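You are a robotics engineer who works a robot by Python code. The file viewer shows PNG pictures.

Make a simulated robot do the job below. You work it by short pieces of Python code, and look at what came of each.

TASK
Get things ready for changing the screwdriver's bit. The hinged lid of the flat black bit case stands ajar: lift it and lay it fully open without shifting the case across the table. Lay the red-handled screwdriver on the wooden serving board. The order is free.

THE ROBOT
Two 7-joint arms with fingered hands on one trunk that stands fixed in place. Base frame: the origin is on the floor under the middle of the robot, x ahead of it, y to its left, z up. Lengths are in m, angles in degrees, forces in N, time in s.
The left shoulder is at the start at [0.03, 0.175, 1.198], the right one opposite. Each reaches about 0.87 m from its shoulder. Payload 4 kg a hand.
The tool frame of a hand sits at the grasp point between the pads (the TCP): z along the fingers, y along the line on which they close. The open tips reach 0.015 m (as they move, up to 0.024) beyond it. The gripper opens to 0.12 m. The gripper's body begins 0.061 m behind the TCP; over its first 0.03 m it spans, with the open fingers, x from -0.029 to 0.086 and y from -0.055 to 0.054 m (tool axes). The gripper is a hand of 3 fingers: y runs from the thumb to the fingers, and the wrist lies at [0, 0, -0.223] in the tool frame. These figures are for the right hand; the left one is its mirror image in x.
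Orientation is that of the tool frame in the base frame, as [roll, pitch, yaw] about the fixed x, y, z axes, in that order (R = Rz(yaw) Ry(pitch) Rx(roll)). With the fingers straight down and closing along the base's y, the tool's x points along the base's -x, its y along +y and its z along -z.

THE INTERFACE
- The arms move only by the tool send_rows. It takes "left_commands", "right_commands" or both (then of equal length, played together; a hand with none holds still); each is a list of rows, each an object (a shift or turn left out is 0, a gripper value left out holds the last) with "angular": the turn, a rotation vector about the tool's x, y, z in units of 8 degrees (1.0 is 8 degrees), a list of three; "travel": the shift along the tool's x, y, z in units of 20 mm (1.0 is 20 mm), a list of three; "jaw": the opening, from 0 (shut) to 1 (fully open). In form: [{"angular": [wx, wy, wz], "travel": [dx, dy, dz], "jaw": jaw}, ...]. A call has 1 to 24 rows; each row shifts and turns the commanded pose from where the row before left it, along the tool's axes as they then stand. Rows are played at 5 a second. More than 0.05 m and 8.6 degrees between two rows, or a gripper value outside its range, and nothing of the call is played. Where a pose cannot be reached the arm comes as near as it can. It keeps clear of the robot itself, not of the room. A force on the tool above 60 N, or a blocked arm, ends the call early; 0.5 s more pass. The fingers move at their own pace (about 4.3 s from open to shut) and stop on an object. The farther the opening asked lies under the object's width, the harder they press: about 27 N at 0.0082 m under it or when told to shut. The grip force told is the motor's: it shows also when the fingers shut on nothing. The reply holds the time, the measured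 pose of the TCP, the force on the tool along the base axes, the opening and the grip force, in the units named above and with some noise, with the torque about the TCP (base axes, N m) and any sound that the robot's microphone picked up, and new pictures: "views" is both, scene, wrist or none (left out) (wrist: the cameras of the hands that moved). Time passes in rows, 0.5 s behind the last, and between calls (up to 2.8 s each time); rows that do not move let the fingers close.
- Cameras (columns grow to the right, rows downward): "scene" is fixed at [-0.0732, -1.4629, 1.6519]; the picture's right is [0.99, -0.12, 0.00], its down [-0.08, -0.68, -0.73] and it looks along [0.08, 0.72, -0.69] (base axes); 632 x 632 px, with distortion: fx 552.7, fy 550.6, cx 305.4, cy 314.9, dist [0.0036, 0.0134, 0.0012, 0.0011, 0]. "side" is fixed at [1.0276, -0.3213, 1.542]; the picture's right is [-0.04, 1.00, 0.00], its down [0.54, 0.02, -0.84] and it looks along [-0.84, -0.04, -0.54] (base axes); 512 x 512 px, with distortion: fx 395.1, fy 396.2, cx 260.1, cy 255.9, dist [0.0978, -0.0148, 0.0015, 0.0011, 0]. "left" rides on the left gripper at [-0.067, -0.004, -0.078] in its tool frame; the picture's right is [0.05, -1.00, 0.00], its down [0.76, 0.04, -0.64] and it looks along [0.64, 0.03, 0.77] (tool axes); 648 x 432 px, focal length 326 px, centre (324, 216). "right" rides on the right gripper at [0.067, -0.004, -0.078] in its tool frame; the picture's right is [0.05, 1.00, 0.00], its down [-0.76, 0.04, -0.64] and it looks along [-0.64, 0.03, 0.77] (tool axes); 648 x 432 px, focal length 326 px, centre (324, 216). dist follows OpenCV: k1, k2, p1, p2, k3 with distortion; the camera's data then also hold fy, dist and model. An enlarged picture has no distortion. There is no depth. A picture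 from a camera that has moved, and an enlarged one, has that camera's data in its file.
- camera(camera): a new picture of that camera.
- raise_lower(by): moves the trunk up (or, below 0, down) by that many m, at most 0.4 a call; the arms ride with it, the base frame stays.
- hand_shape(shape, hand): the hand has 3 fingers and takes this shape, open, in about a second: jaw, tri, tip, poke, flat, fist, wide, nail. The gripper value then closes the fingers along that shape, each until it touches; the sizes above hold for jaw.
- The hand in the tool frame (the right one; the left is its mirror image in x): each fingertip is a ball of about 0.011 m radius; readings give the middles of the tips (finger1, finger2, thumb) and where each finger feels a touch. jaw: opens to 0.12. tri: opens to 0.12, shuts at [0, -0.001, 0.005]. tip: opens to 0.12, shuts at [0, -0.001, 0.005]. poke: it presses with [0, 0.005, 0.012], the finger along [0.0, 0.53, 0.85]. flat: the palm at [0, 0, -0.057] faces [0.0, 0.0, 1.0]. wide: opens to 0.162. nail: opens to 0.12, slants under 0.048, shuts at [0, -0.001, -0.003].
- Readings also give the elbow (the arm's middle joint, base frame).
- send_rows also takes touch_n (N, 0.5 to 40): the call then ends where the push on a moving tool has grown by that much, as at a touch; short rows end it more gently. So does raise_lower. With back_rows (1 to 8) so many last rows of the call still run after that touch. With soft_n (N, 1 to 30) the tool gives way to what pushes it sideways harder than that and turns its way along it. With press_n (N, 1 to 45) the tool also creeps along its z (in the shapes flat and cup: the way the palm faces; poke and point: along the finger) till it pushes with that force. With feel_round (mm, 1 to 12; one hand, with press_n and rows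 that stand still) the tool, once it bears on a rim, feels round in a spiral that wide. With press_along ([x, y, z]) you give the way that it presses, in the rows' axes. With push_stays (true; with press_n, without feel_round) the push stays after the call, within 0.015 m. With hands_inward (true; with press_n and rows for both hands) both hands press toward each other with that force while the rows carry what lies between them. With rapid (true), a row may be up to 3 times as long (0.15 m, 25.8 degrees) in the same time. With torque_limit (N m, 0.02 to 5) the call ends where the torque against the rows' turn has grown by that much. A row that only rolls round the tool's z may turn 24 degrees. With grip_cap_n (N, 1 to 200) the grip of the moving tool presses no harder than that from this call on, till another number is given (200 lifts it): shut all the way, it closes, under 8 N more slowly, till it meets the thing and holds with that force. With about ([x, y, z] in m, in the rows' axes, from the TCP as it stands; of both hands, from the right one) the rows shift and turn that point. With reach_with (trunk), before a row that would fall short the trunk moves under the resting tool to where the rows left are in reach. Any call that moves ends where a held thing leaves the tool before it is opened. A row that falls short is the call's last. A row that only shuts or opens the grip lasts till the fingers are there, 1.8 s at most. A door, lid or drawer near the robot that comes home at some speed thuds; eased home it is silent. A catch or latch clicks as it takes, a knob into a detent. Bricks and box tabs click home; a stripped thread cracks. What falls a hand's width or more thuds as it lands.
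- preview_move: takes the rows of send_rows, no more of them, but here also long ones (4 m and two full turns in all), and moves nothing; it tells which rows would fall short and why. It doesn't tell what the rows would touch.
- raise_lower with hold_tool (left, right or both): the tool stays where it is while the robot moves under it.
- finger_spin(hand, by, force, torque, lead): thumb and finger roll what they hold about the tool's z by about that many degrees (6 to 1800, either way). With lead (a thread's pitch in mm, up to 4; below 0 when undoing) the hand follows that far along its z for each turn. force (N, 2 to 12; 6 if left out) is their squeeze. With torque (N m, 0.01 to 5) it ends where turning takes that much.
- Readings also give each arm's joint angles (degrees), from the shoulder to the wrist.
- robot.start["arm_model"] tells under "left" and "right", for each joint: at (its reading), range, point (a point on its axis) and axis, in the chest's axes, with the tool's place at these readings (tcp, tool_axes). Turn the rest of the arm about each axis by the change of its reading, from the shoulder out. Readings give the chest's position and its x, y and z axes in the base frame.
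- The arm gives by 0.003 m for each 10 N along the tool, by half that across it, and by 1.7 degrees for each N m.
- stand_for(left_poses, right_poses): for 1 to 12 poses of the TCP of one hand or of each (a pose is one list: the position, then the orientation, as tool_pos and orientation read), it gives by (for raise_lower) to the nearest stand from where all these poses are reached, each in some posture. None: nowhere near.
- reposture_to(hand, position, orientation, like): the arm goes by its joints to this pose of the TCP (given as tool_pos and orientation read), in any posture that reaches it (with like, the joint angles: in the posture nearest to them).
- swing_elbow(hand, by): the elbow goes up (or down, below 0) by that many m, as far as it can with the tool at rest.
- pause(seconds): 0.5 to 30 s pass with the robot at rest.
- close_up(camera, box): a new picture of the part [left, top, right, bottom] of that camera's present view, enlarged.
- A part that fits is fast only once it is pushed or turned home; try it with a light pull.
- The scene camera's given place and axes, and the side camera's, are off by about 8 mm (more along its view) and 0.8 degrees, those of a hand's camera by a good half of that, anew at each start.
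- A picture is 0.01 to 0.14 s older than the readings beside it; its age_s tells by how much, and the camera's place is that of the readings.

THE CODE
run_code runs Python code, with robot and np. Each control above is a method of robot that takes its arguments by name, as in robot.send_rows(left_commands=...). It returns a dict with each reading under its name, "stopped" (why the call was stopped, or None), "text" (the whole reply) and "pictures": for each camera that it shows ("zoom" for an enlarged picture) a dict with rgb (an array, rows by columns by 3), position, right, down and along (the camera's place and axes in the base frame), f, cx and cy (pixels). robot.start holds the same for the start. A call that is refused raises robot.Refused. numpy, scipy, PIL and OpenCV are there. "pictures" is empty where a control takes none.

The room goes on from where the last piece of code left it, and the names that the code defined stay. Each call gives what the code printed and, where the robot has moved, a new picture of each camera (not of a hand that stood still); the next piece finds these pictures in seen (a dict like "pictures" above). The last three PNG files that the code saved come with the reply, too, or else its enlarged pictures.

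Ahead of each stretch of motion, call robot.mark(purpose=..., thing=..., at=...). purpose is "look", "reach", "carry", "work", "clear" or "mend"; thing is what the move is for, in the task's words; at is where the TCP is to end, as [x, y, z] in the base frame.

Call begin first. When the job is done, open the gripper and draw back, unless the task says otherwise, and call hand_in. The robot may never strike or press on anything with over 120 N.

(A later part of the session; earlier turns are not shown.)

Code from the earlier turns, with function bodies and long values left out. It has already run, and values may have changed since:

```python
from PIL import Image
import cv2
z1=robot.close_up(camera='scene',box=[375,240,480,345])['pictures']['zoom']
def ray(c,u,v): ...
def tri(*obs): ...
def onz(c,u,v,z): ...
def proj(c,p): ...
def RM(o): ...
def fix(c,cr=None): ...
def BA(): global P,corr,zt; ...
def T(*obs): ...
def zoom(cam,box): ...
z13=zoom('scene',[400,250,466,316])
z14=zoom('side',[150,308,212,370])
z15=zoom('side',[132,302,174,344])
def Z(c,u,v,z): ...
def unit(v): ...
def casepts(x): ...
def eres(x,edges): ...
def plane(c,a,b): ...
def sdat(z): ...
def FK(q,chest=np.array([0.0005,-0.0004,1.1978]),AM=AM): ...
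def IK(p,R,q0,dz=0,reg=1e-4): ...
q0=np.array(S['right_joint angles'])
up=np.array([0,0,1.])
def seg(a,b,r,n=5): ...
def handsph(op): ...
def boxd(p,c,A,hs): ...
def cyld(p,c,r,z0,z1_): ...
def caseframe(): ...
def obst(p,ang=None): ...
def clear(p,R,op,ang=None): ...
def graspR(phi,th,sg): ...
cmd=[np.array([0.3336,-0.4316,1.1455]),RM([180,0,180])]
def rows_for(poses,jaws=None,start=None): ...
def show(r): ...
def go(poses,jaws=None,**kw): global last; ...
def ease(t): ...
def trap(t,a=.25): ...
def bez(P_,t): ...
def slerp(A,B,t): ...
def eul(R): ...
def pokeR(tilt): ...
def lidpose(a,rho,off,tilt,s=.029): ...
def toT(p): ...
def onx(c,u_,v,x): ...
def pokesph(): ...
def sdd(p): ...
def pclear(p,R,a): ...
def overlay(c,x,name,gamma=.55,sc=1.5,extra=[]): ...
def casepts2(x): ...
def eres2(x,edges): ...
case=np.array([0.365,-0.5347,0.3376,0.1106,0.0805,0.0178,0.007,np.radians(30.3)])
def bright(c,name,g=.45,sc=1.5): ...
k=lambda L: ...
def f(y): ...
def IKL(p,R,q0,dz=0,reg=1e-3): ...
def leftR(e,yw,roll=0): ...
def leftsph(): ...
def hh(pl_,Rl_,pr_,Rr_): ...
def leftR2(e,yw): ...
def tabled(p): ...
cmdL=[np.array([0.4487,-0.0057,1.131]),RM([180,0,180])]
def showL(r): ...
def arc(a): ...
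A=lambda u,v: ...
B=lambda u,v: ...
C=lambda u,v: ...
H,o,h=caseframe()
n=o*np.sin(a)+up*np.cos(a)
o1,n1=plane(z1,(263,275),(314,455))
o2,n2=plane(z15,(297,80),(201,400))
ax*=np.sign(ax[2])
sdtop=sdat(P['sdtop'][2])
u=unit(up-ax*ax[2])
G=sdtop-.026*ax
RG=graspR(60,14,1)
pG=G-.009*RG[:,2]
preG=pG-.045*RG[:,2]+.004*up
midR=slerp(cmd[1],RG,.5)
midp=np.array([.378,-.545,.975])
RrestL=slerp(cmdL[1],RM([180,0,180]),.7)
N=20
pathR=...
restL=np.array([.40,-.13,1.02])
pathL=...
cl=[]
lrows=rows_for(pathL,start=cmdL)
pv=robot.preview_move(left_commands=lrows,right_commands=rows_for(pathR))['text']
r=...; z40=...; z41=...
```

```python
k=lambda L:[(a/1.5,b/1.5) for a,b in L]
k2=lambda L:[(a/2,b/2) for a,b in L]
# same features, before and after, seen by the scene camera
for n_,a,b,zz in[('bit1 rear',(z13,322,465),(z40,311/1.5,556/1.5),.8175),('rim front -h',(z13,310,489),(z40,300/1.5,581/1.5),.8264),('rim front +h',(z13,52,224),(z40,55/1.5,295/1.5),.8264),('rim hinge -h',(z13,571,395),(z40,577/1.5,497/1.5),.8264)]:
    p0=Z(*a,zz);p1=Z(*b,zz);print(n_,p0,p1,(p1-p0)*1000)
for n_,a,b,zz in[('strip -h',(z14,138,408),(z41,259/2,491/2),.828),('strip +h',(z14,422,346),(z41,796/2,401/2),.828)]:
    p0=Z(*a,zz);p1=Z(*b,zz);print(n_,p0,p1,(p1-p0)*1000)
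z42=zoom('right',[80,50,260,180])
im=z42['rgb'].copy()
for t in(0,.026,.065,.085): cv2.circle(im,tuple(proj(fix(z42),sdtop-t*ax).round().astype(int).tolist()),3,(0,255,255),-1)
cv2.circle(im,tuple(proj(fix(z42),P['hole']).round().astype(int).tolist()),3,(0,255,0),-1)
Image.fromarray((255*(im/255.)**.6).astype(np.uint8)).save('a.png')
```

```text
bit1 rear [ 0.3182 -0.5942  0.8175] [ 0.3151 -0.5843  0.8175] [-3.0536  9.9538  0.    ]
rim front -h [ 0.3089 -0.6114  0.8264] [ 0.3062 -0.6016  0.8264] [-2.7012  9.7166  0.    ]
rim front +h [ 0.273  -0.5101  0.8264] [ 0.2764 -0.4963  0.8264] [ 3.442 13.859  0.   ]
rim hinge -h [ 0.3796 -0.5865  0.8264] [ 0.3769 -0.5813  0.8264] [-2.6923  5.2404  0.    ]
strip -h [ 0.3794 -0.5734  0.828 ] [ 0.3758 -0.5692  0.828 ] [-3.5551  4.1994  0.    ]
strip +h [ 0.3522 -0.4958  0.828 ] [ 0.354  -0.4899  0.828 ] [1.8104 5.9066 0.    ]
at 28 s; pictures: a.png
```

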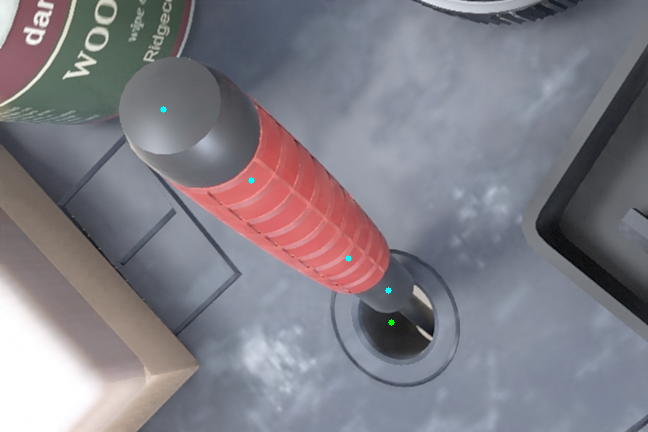

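```python
case[[0,1,2]]=[.365,-.5295,np.radians(15.4)];H,o,h=caseframe()
cmd[0]=np.array(r['right_tool_pos'])
preG=pG-.04*RG[:,2]+.003*up
N=14
path=[(bez([cmd[0],preG-.035*RG[:,2]+.01*up,preG],trap(t,.3)),slerp(cmd[1],RG,trap(t/.95,.3))) for t in np.arange(1,N+1)/N]
cl=[]
for i,(p,R) in enumerate(path):
    op=max(.048,.12-.028*.2*max(0,i-1));c_,r_=handsph(op)
    cl.append([round(min(clear(p,R,op).values())*1000),round((sdd(p+c_@R.T)-r_).min()*1000)])
print(np.array(cl).T,max(np.linalg.norm(x['angular'])*8 for x in rows_for(path)))
pv=robot.preview_move(right_commands=rows_for(path+[(pG,RG),(pG+.05*ax,RG),(pG+.12*ax,RG)]))['text'];print(pv)
if pv.startswith('every row') and np.min(cl)>8:
    robot.mark(purpose='reach',thing='red-handled screwdriver',at=pG.round(3).tolist())
    robot.hand_shape(shape='jaw',hand='right')
    r=go(path,[.4]*N)
    z43=zoom('scene',[390,235,495,340])
    w2=robot.camera(camera='right')['pictures']['right'];w2['cam']='right'
    im=w2['rgb'].copy()
    for t in(0,.026,.065,.085): cv2.circle(im,tuple(proj(fix(w2),sdtop-t*ax).round().astype(int).tolist()),2,(0,255,255),-1)
    Image.fromarray(cv2.resize(im,None,fx=1.5,fy=1.5,interpolation=cv2.INTER_CUBIC)).save('a.png');Image.fromarray(z43['rgb']).save('b.png')
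```

```text
[[61 55 48 42 42 44 43 40 32 26 22 20 19 19]
 [95 91 87 80 74 68 63 58 54 50 44 37 32 30]] 6.004557975801391
every row is in reach
right fingertips at the last pose, as now bent (base frame): [[0.248, -0.551, 0.986], [0.263, -0.559, 0.962], [0.245, -0.588, 0.977]]
t 32.0
stopped None
right_tool_pos [0.3159, -0.6104, 0.8893]
right_orientation [-138.4, -55.2, 154.5]
right_wrist_force [-0.1, 0.5, 0.8]
right_moment [0.05, 0.01, -0.01]
right_grip_width 0.047
right_grasp_force 0.1
right_fingertips [[0.0146, 0.0335, 0.0048], [-0.0155, 0.0339, 0.005], [-0.0002, -0.0365, 0.0027]]
right_joint angles [27.8, 86.0, -50.8, 35.7, -18.2, 89.6, -117.0]
chest position [0.0004, 0.0005, 1.1974]
err mm [ 1.4333 -1.273   0.5987] deg [-0.1663  0.0698  0.1798]
at 32 s; pictures: scene, right, side, a.png, b.png
```

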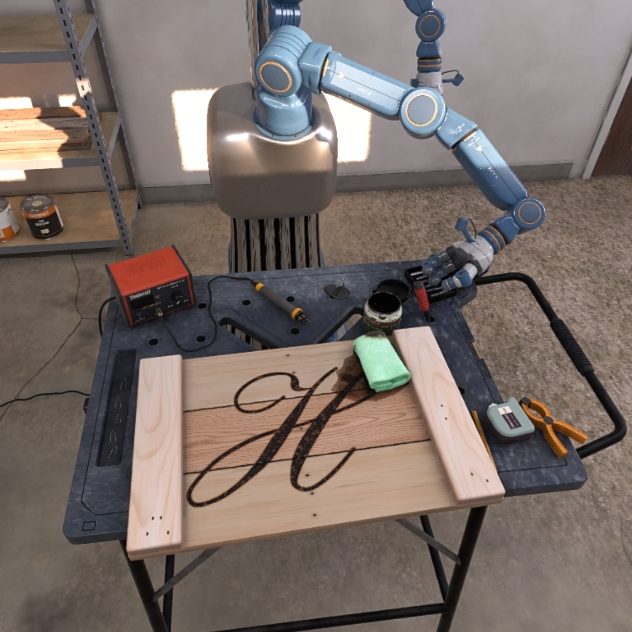

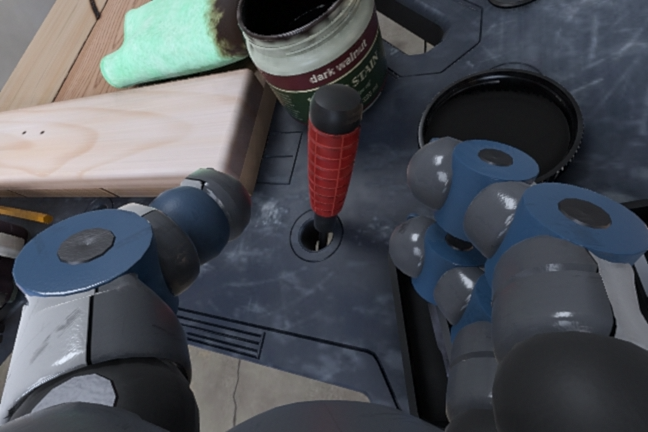

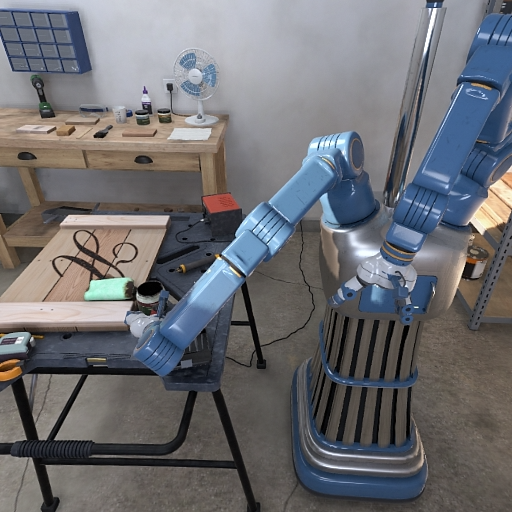

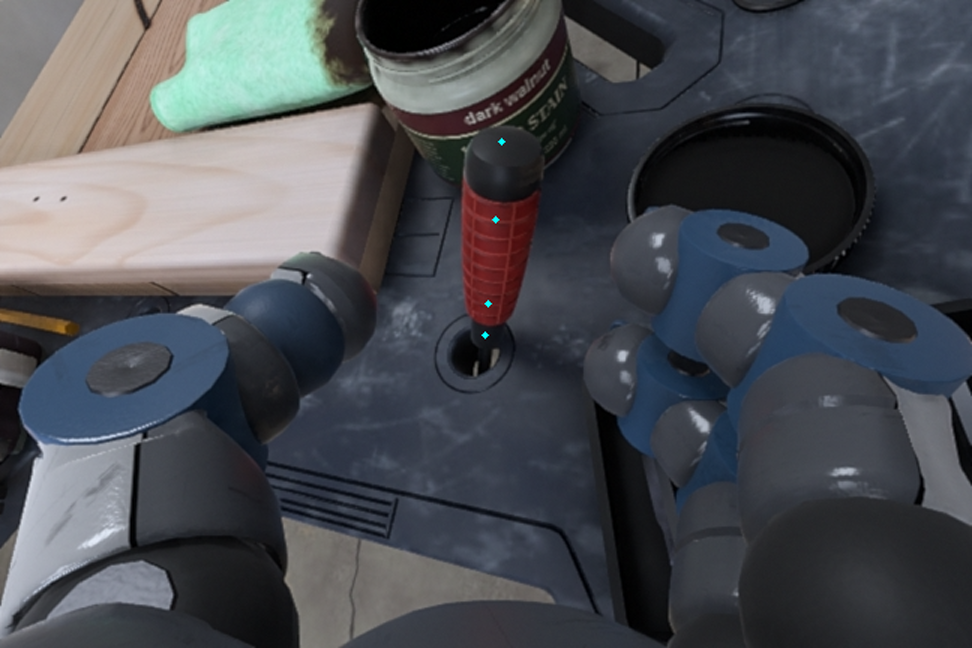

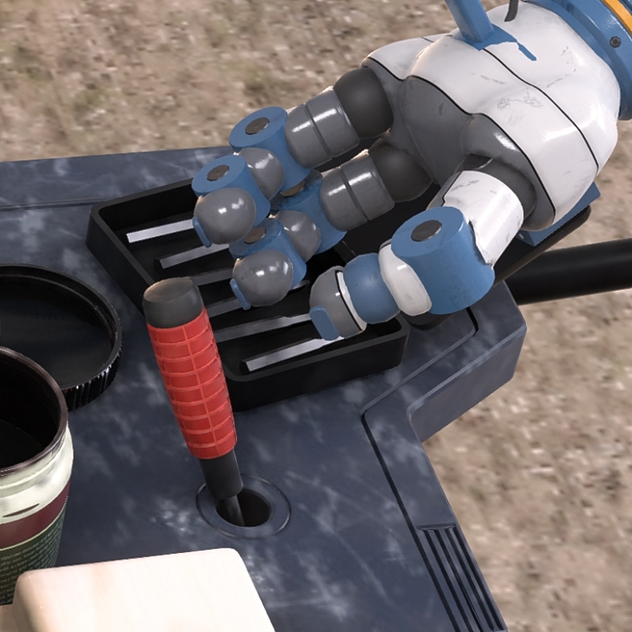

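```python
pr,Rr=np.array(r['right_tool_pos']),RM(r['right_orientation'])
kd,kp,kt=onx(w2,495,157,.027),onx(w2,584,212,.029),onx(w2,86,246,.016);print(kd,kp,kt)
def handsph(op):
    y=op/2+.011;dy=(op-.047)/2;L=[]
    for x in(.015,-.015):
        L+=seg([x,y,.005],[x,kd[1]+.8*dy,kd[2]],.0125,3)+seg([x,kd[1]+.8*dy,kd[2]],[x,kp[1]+.3*dy,kp[2]],.012)+seg([x,kp[1]+.3*dy,kp[2]],[x,.036,-.062],.013)
        L+=[(np.array([x*1.35,kp[1]+.3*dy,kp[2]]),.0145),(np.array([x*1.3,kd[1]+.8*dy,kd[2]]),.0125)]
    L+=seg([0,-y,.003],[0,kt[1]-.4*dy,kt[2]],.0125)+seg([0,kt[1]-.4*dy,kt[2]],[0,-.036,-.062],.018)
    for zz in(-.087,-.1): L+=seg([0,-.028,zz],[0,.028,zz],.033)
    L+=seg([0,0,-.12],[0,0,-.22],.045)+seg([.03,0,-.085],[.072,0,-.085],.018)+seg([-.046,0,-.08],[-.046,0,-.105],.012)
    return np.array([p for p,r in L]),np.array([r for p,r in L])
for gd in(.026,.024):
  for op in(.047,.036,.022):
    p=sdtop-gd*ax-.007*RG[:,2]+.001*RG[:,1];print(gd,op,{k:round(v*1000) for k,v in clear(p,RG,op).items()})
```

```text
[ 0.027   0.0426 -0.0055] [ 0.029   0.0495 -0.0297] [ 0.016  -0.05   -0.0307]
0.026 0.047 {'lid': 30, 'tab': 33, 'base': 2, 'jar': 46, 'jlid': 13, 'handle': 41, 'cloth': 84, 'table': 16}
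0.026 0.036 {'lid': 30, 'tab': 33, 'base': 3, 'jar': 45, 'jlid': 16, 'handle': 45, 'cloth': 86, 'table': 18}
0.026 0.022 {'lid': 30, 'tab': 33, 'base': 4, 'jar': 45, 'jlid': 21, 'handle': 49, 'cloth': 88, 'table': 20}
0.024 0.047 {'lid': 31, 'tab': 35, 'base': 3, 'jar': 45, 'jlid': 13, 'handle': 43, 'cloth': 84, 'table': 18}
0.024 0.036 {'lid': 31, 'tab': 35, 'base': 5, 'jar': 45, 'jlid': 17, 'handle': 46, 'cloth': 86, 'table': 20}
0.024 0.022 {'lid': 31, 'tab': 35, 'base': 6, 'jar': 44, 'jlid': 21, 'handle': 51, 'cloth': 89, 'table': 22}
at 32 s; pictures: none, as the robot has not moved
```

```python
cmd[0]=cmd[0]+np.array([.001,-.001,.0005])
RG=graspR(56,18,1);gd=.024;pG=sdtop-gd*ax-.007*RG[:,2]+.0015*RG[:,1]
path=[(bez([cmd[0],pG-.015*RG[:,2]+.003*up,pG],t),slerp(cmd[1],RG,t)) for t in(.08,.27,.52,.75,.92,1)]
for p,R in path:print({k:round(v*1000) for k,v in clear(p,R,.036).items()})
pv=robot.preview_move(right_commands=rows_for(path+[(pG+.05*ax,RG),(pG+.12*ax,RG)]))['text'];print(pv)
if pv.startswith('every row') and min(clear(pG,RG,.036).values())>.005:
    r=go(path+[path[-1]]*3,[.3]*6+[0,0,0],grip_cap_n=14)
    print([l for l in r['text'].split('\n') if 'touch' in l])
    z44=zoom('scene',[390,235,495,340])
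```

```text
{'lid': 30, 'tab': 35, 'base': 19, 'jar': 80, 'jlid': 46, 'handle': 72, 'cloth': 121, 'table': 38}
{'lid': 34, 'tab': 41, 'base': 16, 'jar': 70, 'jlid': 39, 'handle': 65, 'cloth': 112, 'table': 35}
{'lid': 37, 'tab': 45, 'base': 12, 'jar': 59, 'jlid': 31, 'handle': 57, 'cloth': 101, 'table': 31}
{'lid': 40, 'tab': 48, 'base': 8, 'jar': 50, 'jlid': 25, 'handle': 51, 'cloth': 92, 'table': 27}
{'lid': 41, 'tab': 50, 'base': 5, 'jar': 45, 'jlid': 21, 'handle': 47, 'cloth': 86, 'table': 23}
{'lid': 42, 'tab': 51, 'base': 5, 'jar': 43, 'jlid': 20, 'handle': 46, 'cloth': 84, 'table': 22}
every row is in reach
right fingertips at the last pose, as now bent (base frame): [[0.226, -0.55, 0.975], [0.243, -0.557, 0.951], [0.244, -0.618, 0.989]]
at 32 s; pictures: scene, side
```

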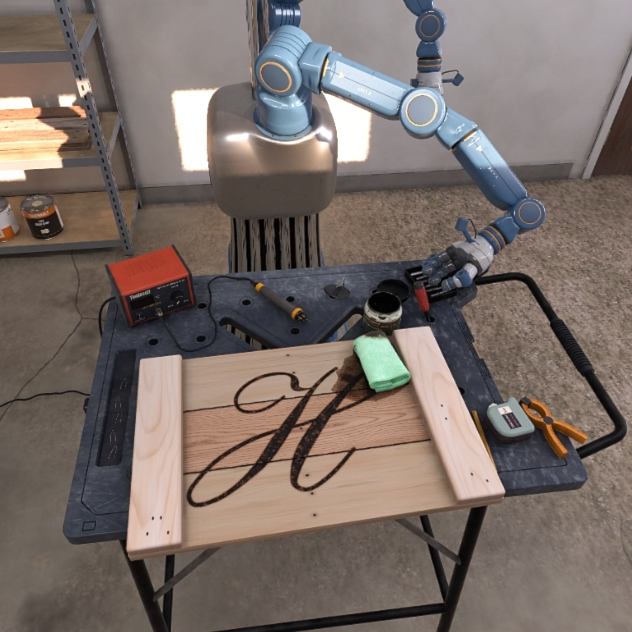

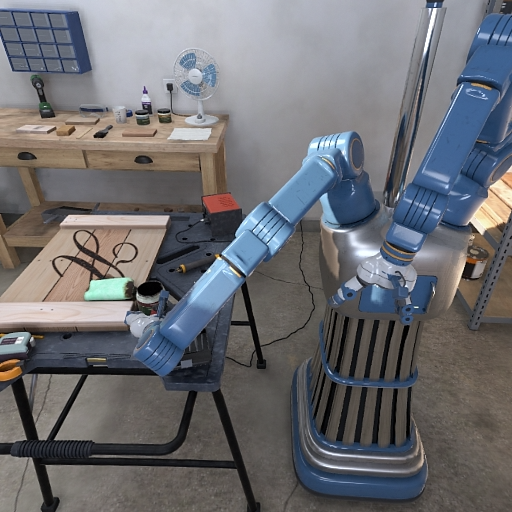

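```python
robot.mark(purpose='reach',thing='red-handled screwdriver',at=pG.round(3).tolist())
r=go(path+[path[-1]]*3,[.3]*6+[0,0,0],grip_cap_n=14)
z44=zoom('scene',[390,235,495,340])
```

```text
t 35.5
stopped None
right_tool_pos [0.2789, -0.6223, 0.8691]
right_orientation [-144.6, -51.4, 157.7]
right_wrist_force [0.4, 0.0, -0.2]
right_moment [-0.02, -0.03, -0.01]
right_grip_width 0.0136
right_grasp_force 14.5
right_fingertips [[0.0144, 0.0176, 0.0047], [-0.0148, 0.0172, 0.0047], [0.0006, -0.0189, 0.0033]]
right_joint angles [26.8, 82.1, -52.3, 48.6, -13.5, 77.3, -116.7]
chest position [0.0005, 0.0005, 1.1979]
  > left_mean force: [0.2, -0.25, 0.11]
  > right_mean force: [0.09, -0.59, 0.43]
  > right_touch: [[0.0156, 0.0105, 0.0037], [-0.0141, 0.0086, 0.0077], [0.0003, -0.0102, 0.0045]]
err mm [ 0.6863 -0.9834 -0.4186] deg [-0.067   0.0425  0.5234]
at 36 s; pictures: scene, right, side, 084_zoom.png
```

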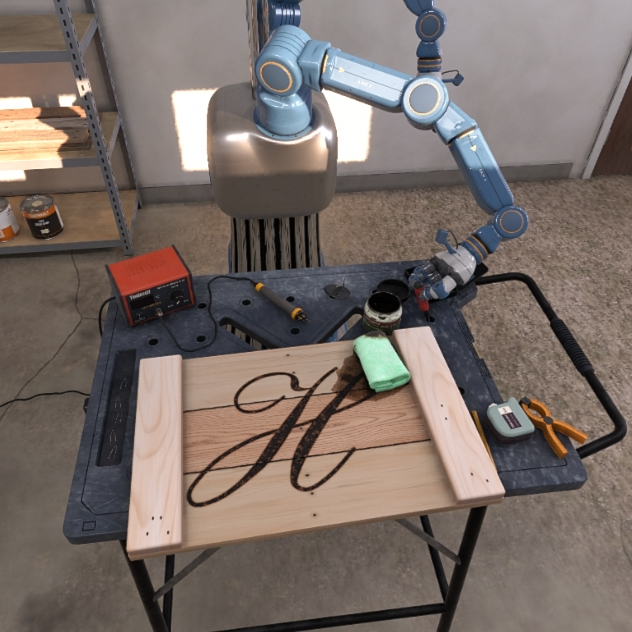

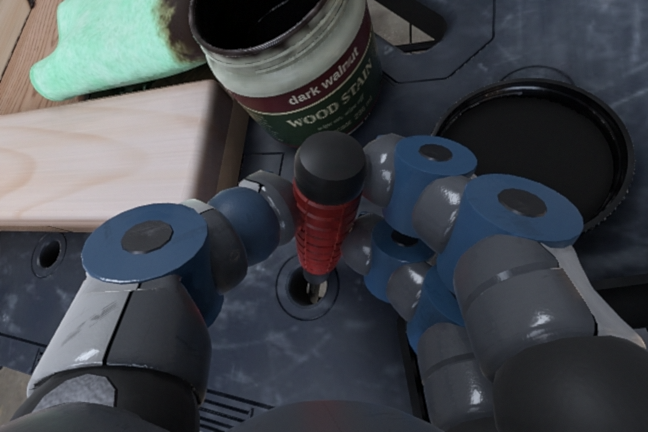

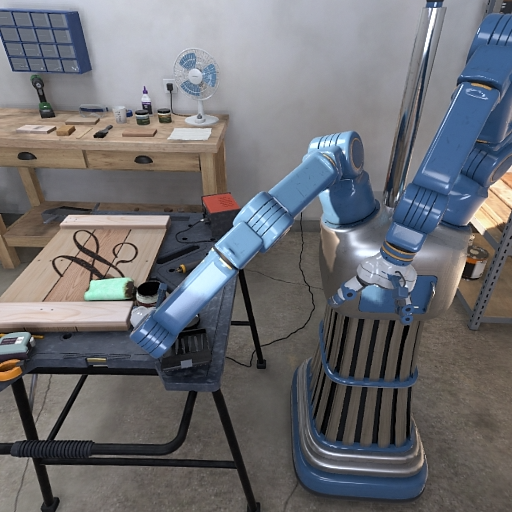

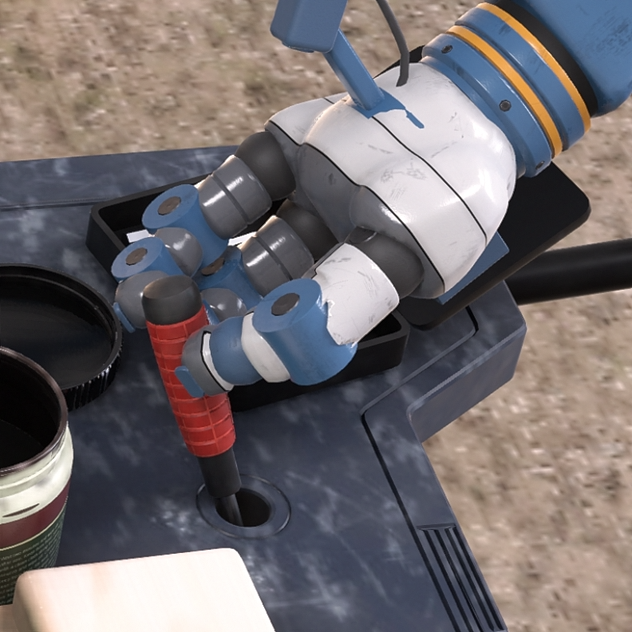

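```python
robot.mark(purpose='carry',thing='red-handled screwdriver',at=[-.03,-.79,.847])
N=11
path=[(pG+ax*.115*ease(t),RG) for t in np.arange(1,N+1)/N]
r=go(path)
z45=zoom('scene',[370,195,500,325]);z46=zoom('side',[105,245,205,345])
```

```text
t 38.1
stopped None
right_tool_pos [0.244, -0.5869, 0.9722]
right_orientation [-144.6, -51.6, 157.6]
right_wrist_force [-0.1, -0.5, -1.2]
right_moment [0.03, 0.0, 0.02]
right_grip_width 0.013
right_grasp_force 13.8
right_fingertips [[0.0144, 0.0176, 0.0047], [-0.0148, 0.0172, 0.0047], [0.0006, -0.0189, 0.0033]]
right_joint angles [11.7, 64.6, -56.3, 79.9, -19.0, 67.9, -116.1]
chest position [0.0005, 0.0004, 1.1979]
  > right_touch: [[0.0156, 0.01, 0.004], [-0.0134, 0.0087, 0.0074], [-0.0006, -0.0097, 0.0037]]
err mm [-0.0951 -2.123  -0.8839] deg [0.0099 0.2272 0.4235]
at 38 s; pictures: scene, right, side, 087_zoom.png, 088_zoom.png
```

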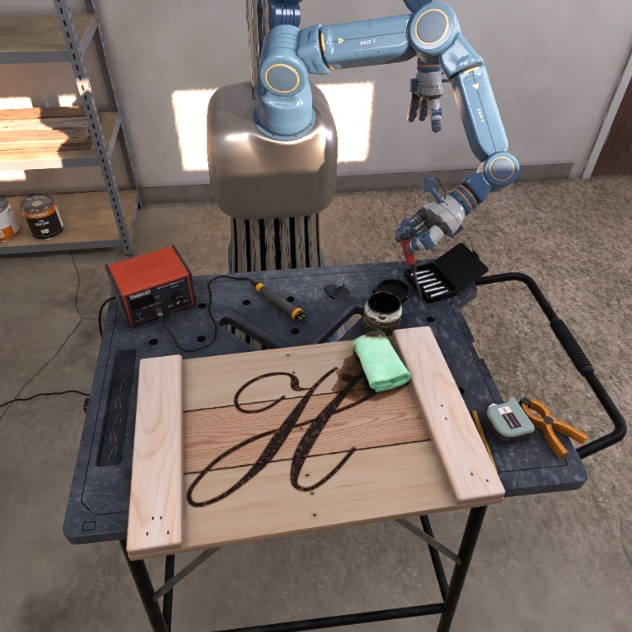

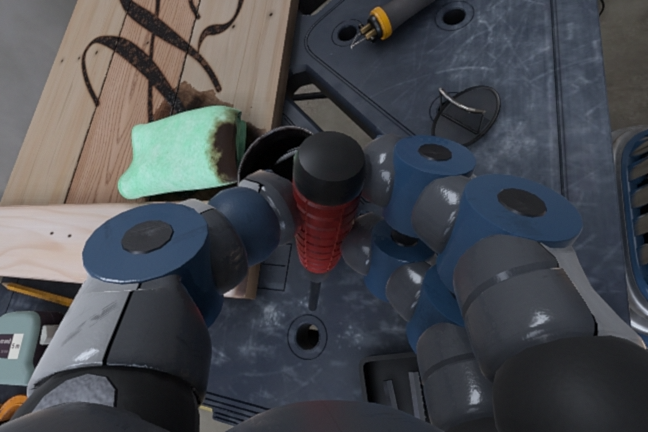

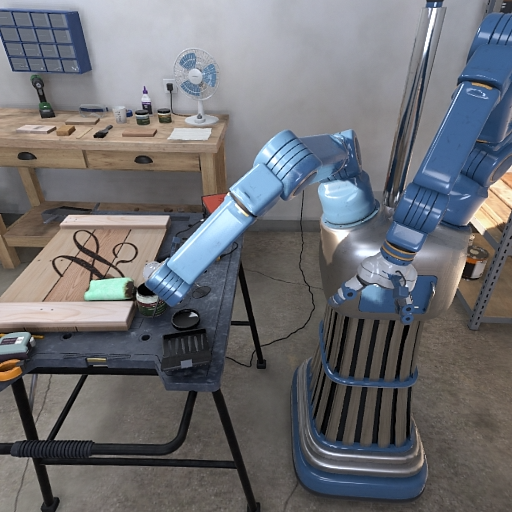

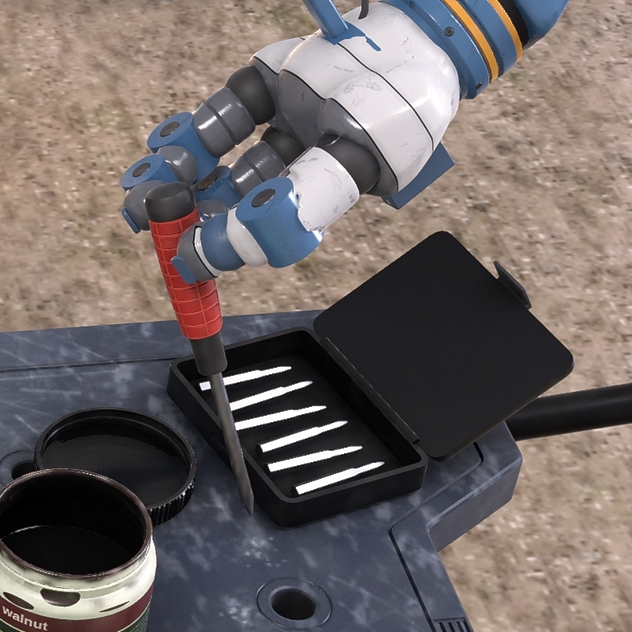

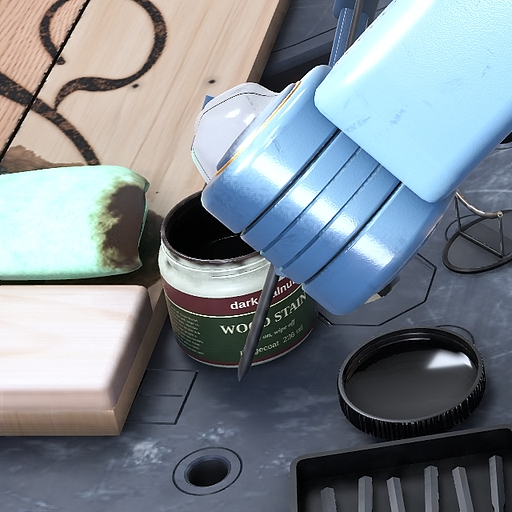

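```python
pr,Rr=np.array(r['right_tool_pos']),RM(r['right_orientation'])
w3=dict(seen['right']);w3['cam']='right'
tip,e1=T((z45,251,515),(z46,240,381));top,e2=T((z45,167,193),(w3,330,155))
tipT,topT=toT(tip),toT(top);aT=unit(topT-tipT);print(tip,e1,top,e2,tipT,topT,aT,np.linalg.norm(tip-top),np.degrees(np.arcsin(-aT[2])))
cmd[:]=[pr+np.array([0,.0004,.0003]),Rr]
zb=.828
def placeR(az,slope):
    az,slope=np.radians([az,slope]);d=np.array([np.cos(az),np.sin(az),0]) # towards the tip
    a=-d*np.cos(slope)+up*np.sin(slope);y=unit(np.cross(-up,a))
    yT=unit(np.array([0,1.,0])-aT*aT[1])
    return np.array([a,y,np.cross(a,y)]).T@np.array([aT,yT,np.cross(aT,yT)])
RP=placeR(-70,5.0)
nailT=np.array([.022,.02,.0175])
pP=np.array([-.055,-.795,zb-(RP@nailT)[2]]);print(pP,eul(RP),'tip',pP+RP@tipT,'top',pP+RP@topT)
print(IK(pP,RP,np.array(r['right_joint angles'])))
preP=pP+.012*up
N=24
path=[(bez([cmd[0],[.20,-.63,1.02],pP+[.01,.01,.15],preP],trap(t,.38)),slerp(cmd[1],RP,trap(t/.78,.2))) for t in np.arange(1,N+1)/N]
cl=[]
for p,R in path:
    s_=p+(tipT+np.linspace(0,1,12)[:,None]*(topT-tipT))@R.T
    cl.append([round(min(clear(p,R,.02).values())*1000),round(min(v.min() for v in obst(s_).values())*1000),round(p[2]*1000)])
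print(np.array(cl).T,max(np.linalg.norm(x['angular'])*8 for x in rows_for(path)),max(np.linalg.norm(x['travel'])*20 for x in rows_for(path)))
print(robot.preview_move(right_commands=rows_for(path[:-1]+[(pP-.005*up,RP)]))['text'])
```

```text
[ 0.2747 -0.6332  0.8502] [0.0, 0.0] [ 0.2314 -0.5802  0.991 ] [0.0005, 0.0005] [-0.1242 -0.0024  0.0504] [ 0.0236  0.0008 -0.0012] [ 0.9438  0.0203 -0.3298] 0.1565409724477266 19.254514827454916
[-0.055  -0.795   0.8503] [179.8956  14.2596 111.1313] tip [-0.0093 -0.9197  0.8321] top [-0.0626 -0.7731  0.8457]
(array([  91.4077,   56.1834,  -18.9787,   58.7233,   41.3262,   39.6634,
       -146.0234]), np.float64(1.8933329925334384e-05))
[[ 82  82  82  81  80  79  78  80  83  84  85  93  95  96 101 104  96  81
   68  56  46  39  34  32]
 [ 43  46  48  47  45  43  44  47  55  59  64  66  67  66  77  93  96  84
   70  58  49  41  37  35]
 [973 975 977 980 984 988 991 994 996 995 992 987 979 969 956 941 926 911
  898 886 876 868 864 862]] 6.128483856069221 33.56306030772287
every row is in reach
right fingertips at the last pose, as now bent (base frame): [[-0.044, -0.774, 0.838], [-0.035, -0.802, 0.845], [-0.073, -0.8, 0.843]]
at 38 s; pictures: scene, side
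```

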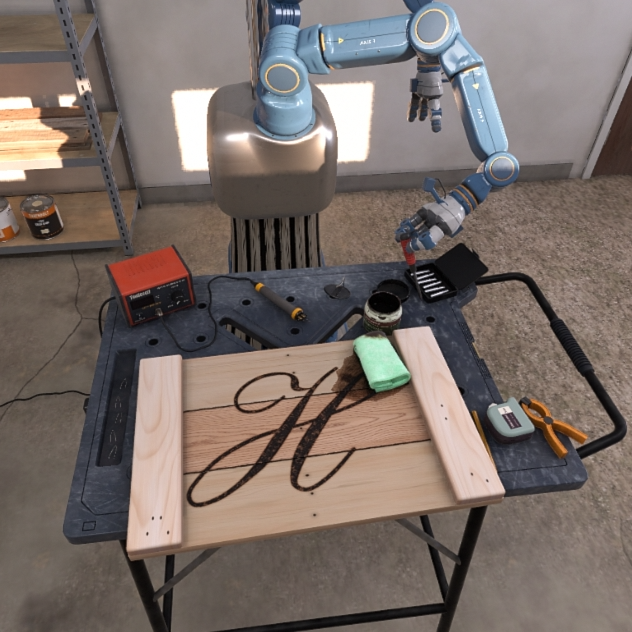

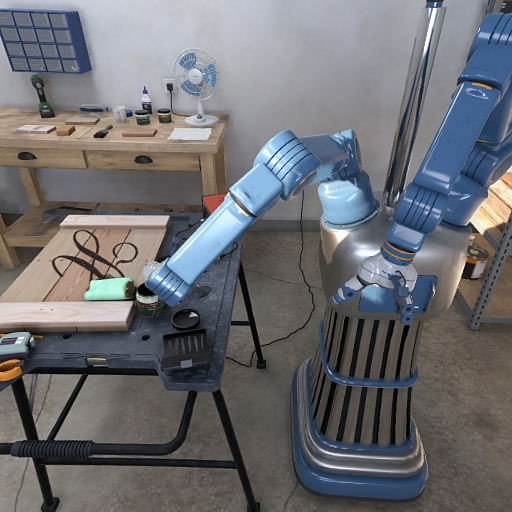

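```python
robot.mark(purpose='carry',thing='red-handled screwdriver, onto the wooden serving board',at=pP.round(3).tolist())
r=go(path)
if not r['stopped']:
    r=go([(preP-up*d,RP) for d in(.003,.006,.008,.0095,.011,.012,.013,.014,.015,.016,.017)],touch_n=2.5)
z47=zoom('scene',[225,335,345,455]);z48=zoom('side',[75,200,165,290])
```

```text
t 43.3
stopped None
right_tool_pos [-0.0569, -0.7912, 0.8638]
right_orientation [-180.0, 14.4, 111.2]
right_wrist_force [-0.2, -0.5, 0.2]
right_moment [0.04, -0.01, 0.0]
right_grip_width 0.0137
right_grasp_force 14.4
right_fingertips [[0.0144, 0.0176, 0.0047], [-0.0148, 0.0172, 0.0047], [0.0006, -0.0189, 0.0033]]
right_joint angles [91.4, 53.5, -18.6, 61.5, 40.9, 39.3, -146.6]
chest position [0.0002, 0.0005, 1.197]
  > right_touch: [[0.0155, 0.0105, 0.0039], [-0.014, 0.0099, 0.0069], [0.0001, -0.0101, 0.0037]]
err mm [-1.9     3.8     1.4556] deg [-0.1674  0.0437  0.0428]
t 45.6
stopped stopped in row 9 (right hand): the force on the tool changed by as much as was asked; the commanded pose now lies on the row's line, as far along as the tool got
right_tool_pos [-0.0563, -0.7939, 0.8494]
right_orientation [-180.0, 14.3, 111.2]
right_wrist_force [-0.8, 1.1, 0.3]
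right_moment [0.02, 0.02, 0.03]
right_grip_width 0.0137
right_grasp_force 13.7
right_fingertips [[0.015, 0.0168, 0.0049], [-0.0148, 0.0172, 0.0047], [0.0006, -0.0189, 0.0033]]
right_joint angles [90.9, 55.9, -20.1, 59.8, 43.2, 39.4, -147.5]
chest position [0.0002, 0.0006, 1.1974]
  > right_touch: [[0.0151, 0.0104, 0.0056], [-0.0135, 0.0089, 0.0073], [-0.0004, -0.0101, 0.0041]]
err mm [0. 0. 0.] deg [0. 0. 0.]
at 46 s; pictures: scene, right, side, 094_zoom.png, 095_zoom.png
```

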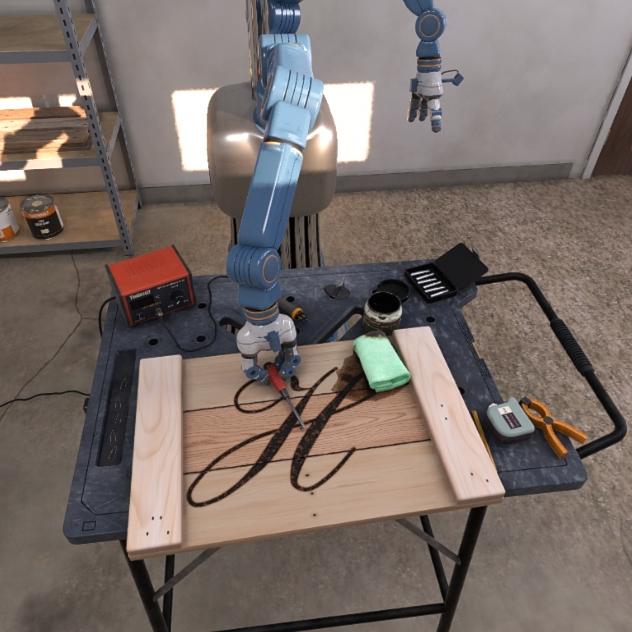

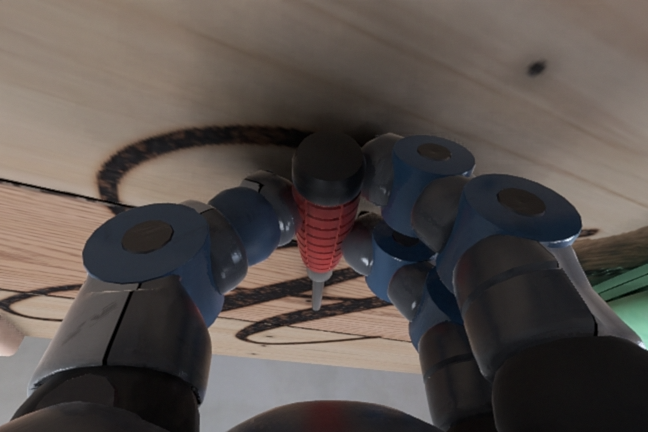

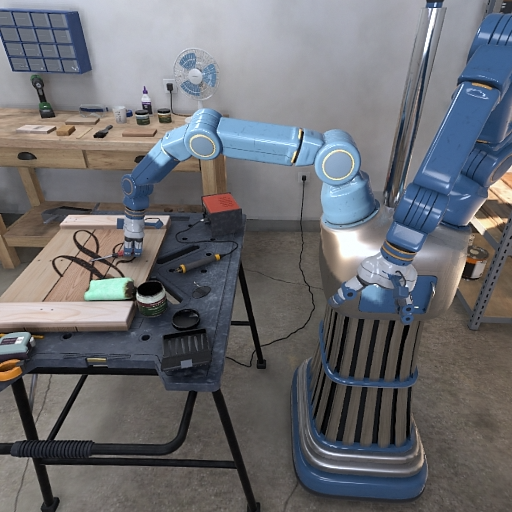

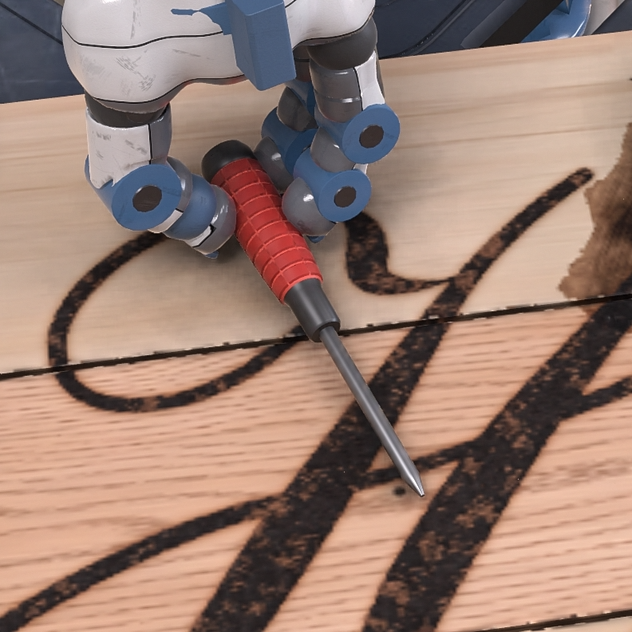

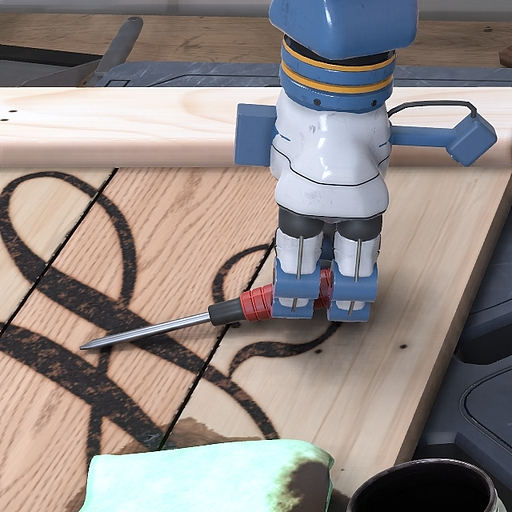

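```python
endp=np.array([-.03,-.70,1.03])
robot.mark(purpose='clear',thing='red-handled screwdriver',at=endp.tolist())
p0=cmd[0].copy();R0=cmd[1].copy()
r=go([(p0,R0)]*4,[.15,.21,.27,.27])
z49=zoom('scene',[225,335,345,455])
```

```text
t 47.6
stopped None
right_tool_pos [-0.058, -0.7914, 0.8483]
right_orientation [-180.0, 14.4, 111.2]
right_wrist_force [0.2, 0.1, 0.0]
right_moment [-0.01, 0.01, 0.03]
right_grip_width 0.0328
right_grasp_force 0.0
right_fingertips [[0.0149, 0.0259, 0.0049], [-0.0154, 0.0267, 0.0049], [-0.0002, -0.0282, 0.0025]]
right_joint angles [91.0, 55.7, -19.9, 60.2, 43.3, 39.1, -147.8]
chest position [0.0002, 0.0005, 1.1975]
  > left_mean force: [0.03, 0.0, 0.13]
  > right_mean force: [-0.2, -0.23, 0.4]
err mm [-1.7  2.5 -1.1] deg [-0.0932 -0.0362 -0.    ]
at 48 s; pictures: scene, right, side, 098_zoom.png
```

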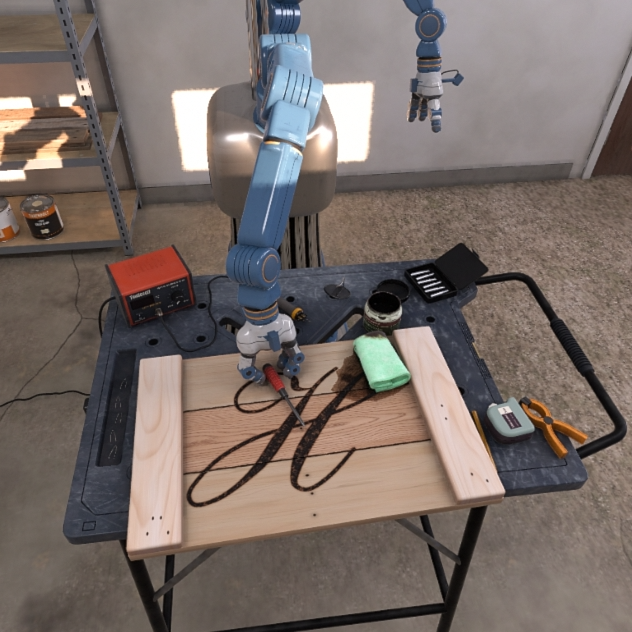

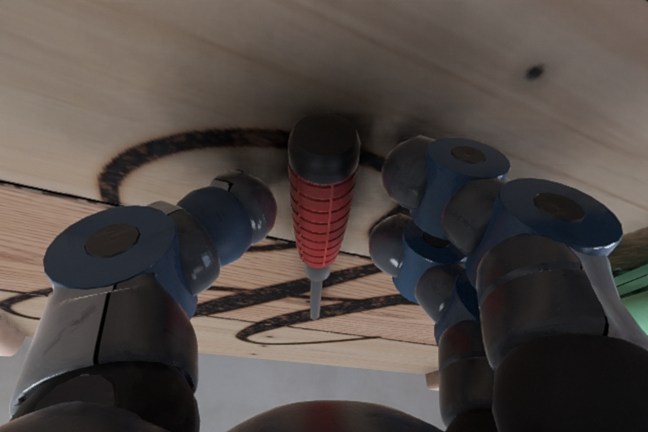

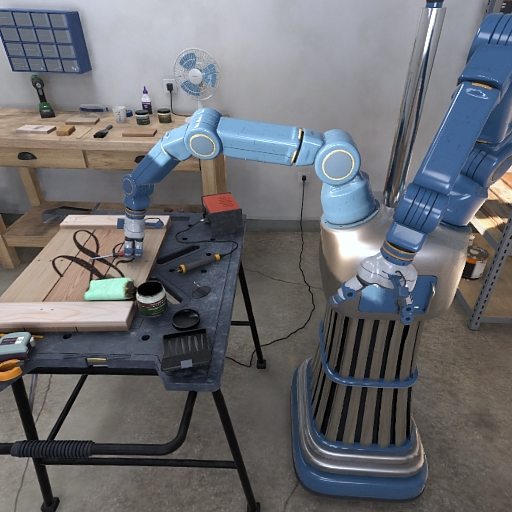

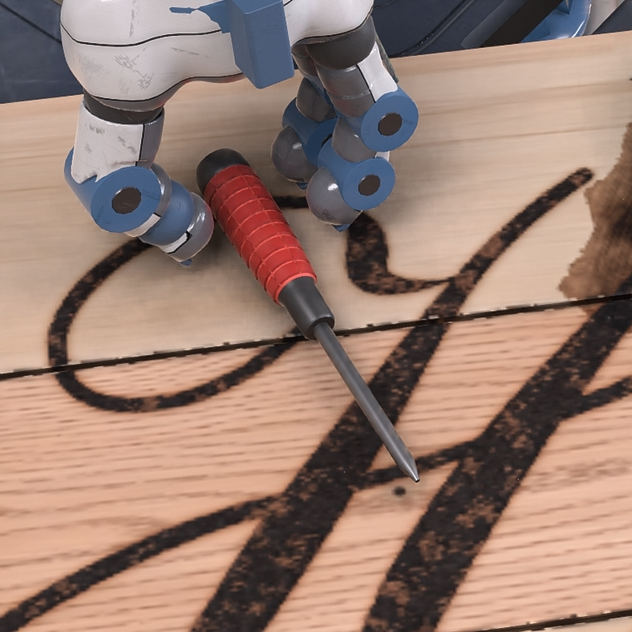

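```python
N=15
path=[(bez([p0,p0+[0,.005,.10],endp],ease(t)),R0) for t in np.arange(1,N+1)/N]
r=go(path,[.27]+[1.]*(N-1))
z50=zoom('scene',[225,335,345,455]);z51=zoom('scene',[300,230,540,470]);z52=zoom('side',[0,190,250,440])
```

```text
t 50.9
stopped None
right_tool_pos [-0.0291, -0.6986, 1.032]
right_orientation [-179.9, 14.4, 111.1]
right_wrist_force [0.6, 0.7, 0.1]
right_moment [-0.02, 0.01, -0.04]
right_grip_width 0.1193
right_grasp_force 0.1
right_fingertips [[0.0146, 0.07, 0.0048], [-0.0147, 0.0704, 0.0049], [-0.0003, -0.0723, 0.0035]]
right_joint angles [81.6, 19.8, -24.0, 96.3, 33.5, 37.5, -146.0]
chest position [0.0002, 0.0006, 1.1975]
err mm [0.9 1.4 2. ] deg [-0.1282  0.0543 -0.1248]
at 51 s; pictures: scene, right, side, 101_zoom.png, 102_zoom.png, 103_zoom.png
```

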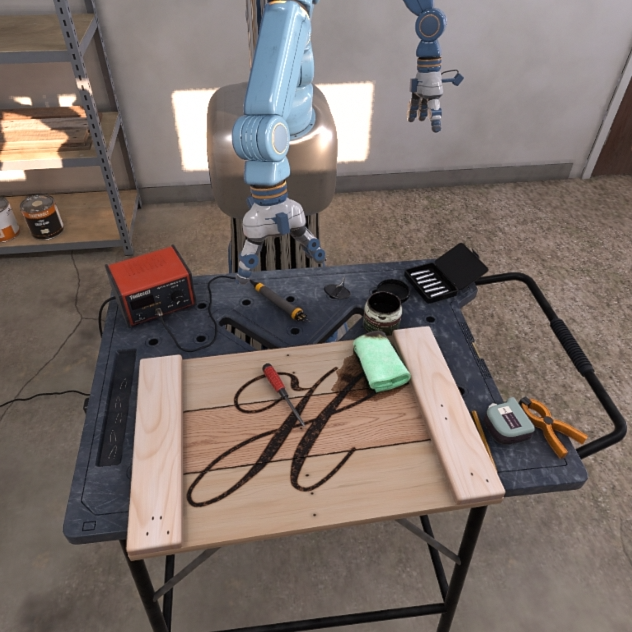

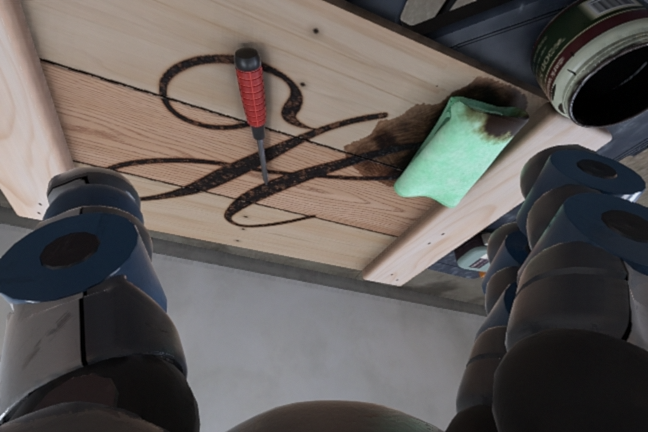

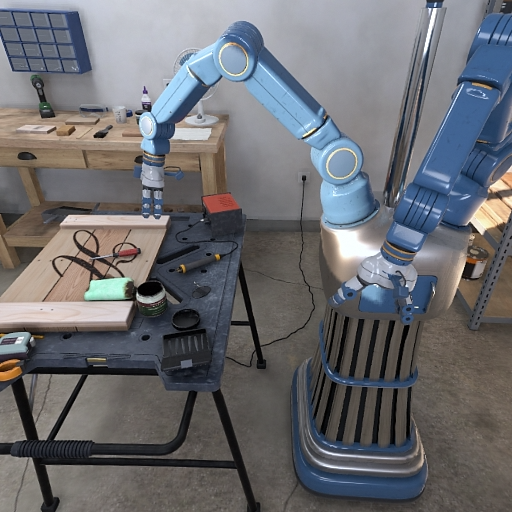

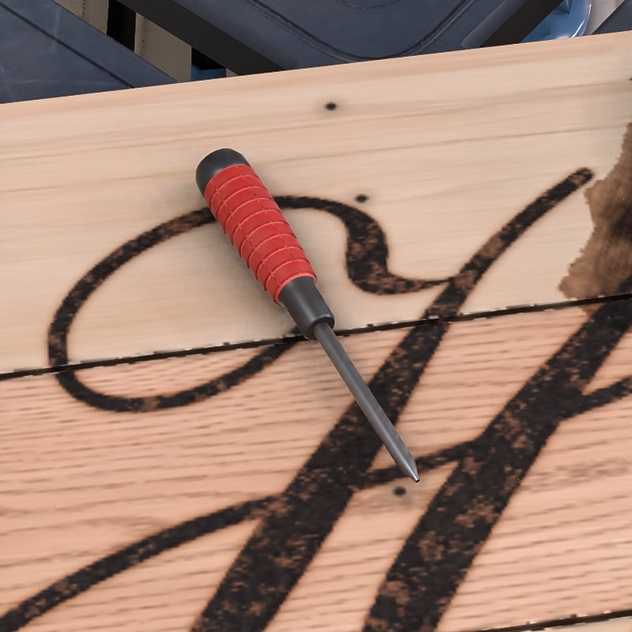

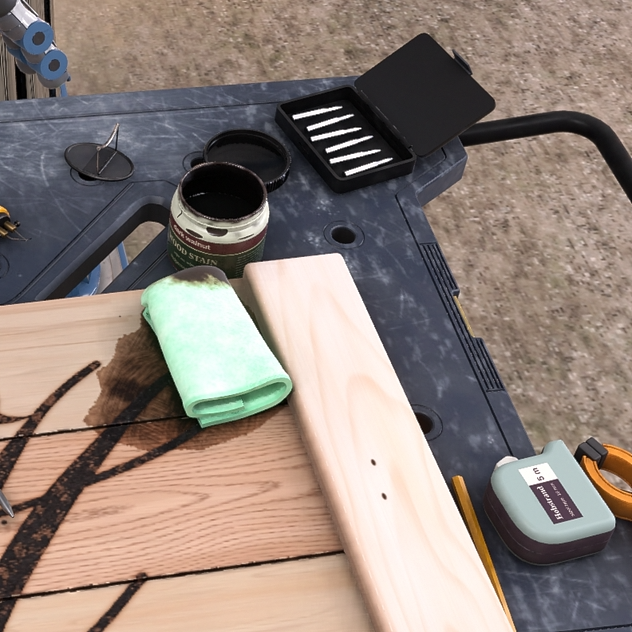

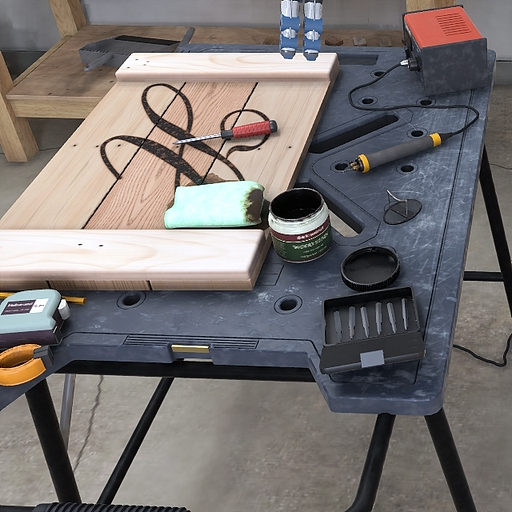

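```python
z53=zoom('scene',[400,240,495,335])
g=lambda c:cv2.cvtColor(c['rgb'],cv2.COLOR_RGB2GRAY).astype(np.float32)
for n_,(x0,y0,x1,y1) in {'base':(200,180,350,370),'lid tab':(450,45,550,140)}.items():
    m=cv2.matchTemplate(g(z53),g(z40)[y0:y1,x0:x1],cv2.TM_CCOEFF_NORMED);_,v,_,l=cv2.minMaxLoc(m);print(n_,'shift px',l[0]-x0,l[1]-y0,round(v,2))
```

```text
base shift px 0 0 1.0
lid tab shift px 0 0 1.0
at 51 s; pictures: 105_zoom.png
```

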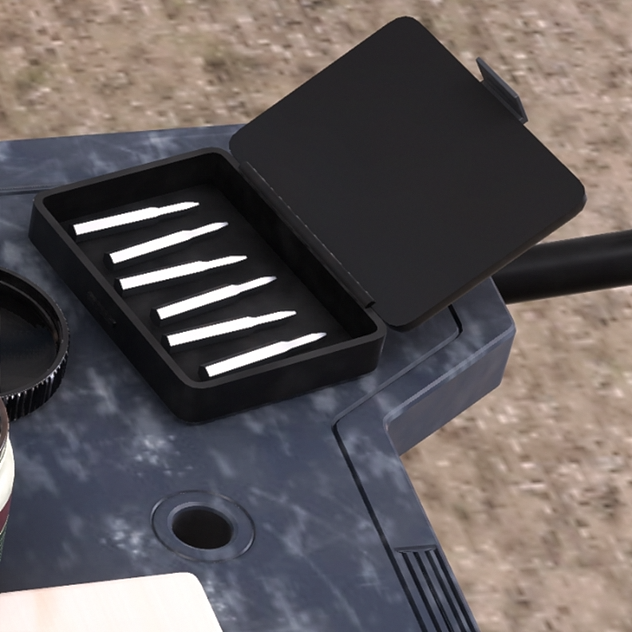

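Request:
hand_in()

```text
Handed in.
```

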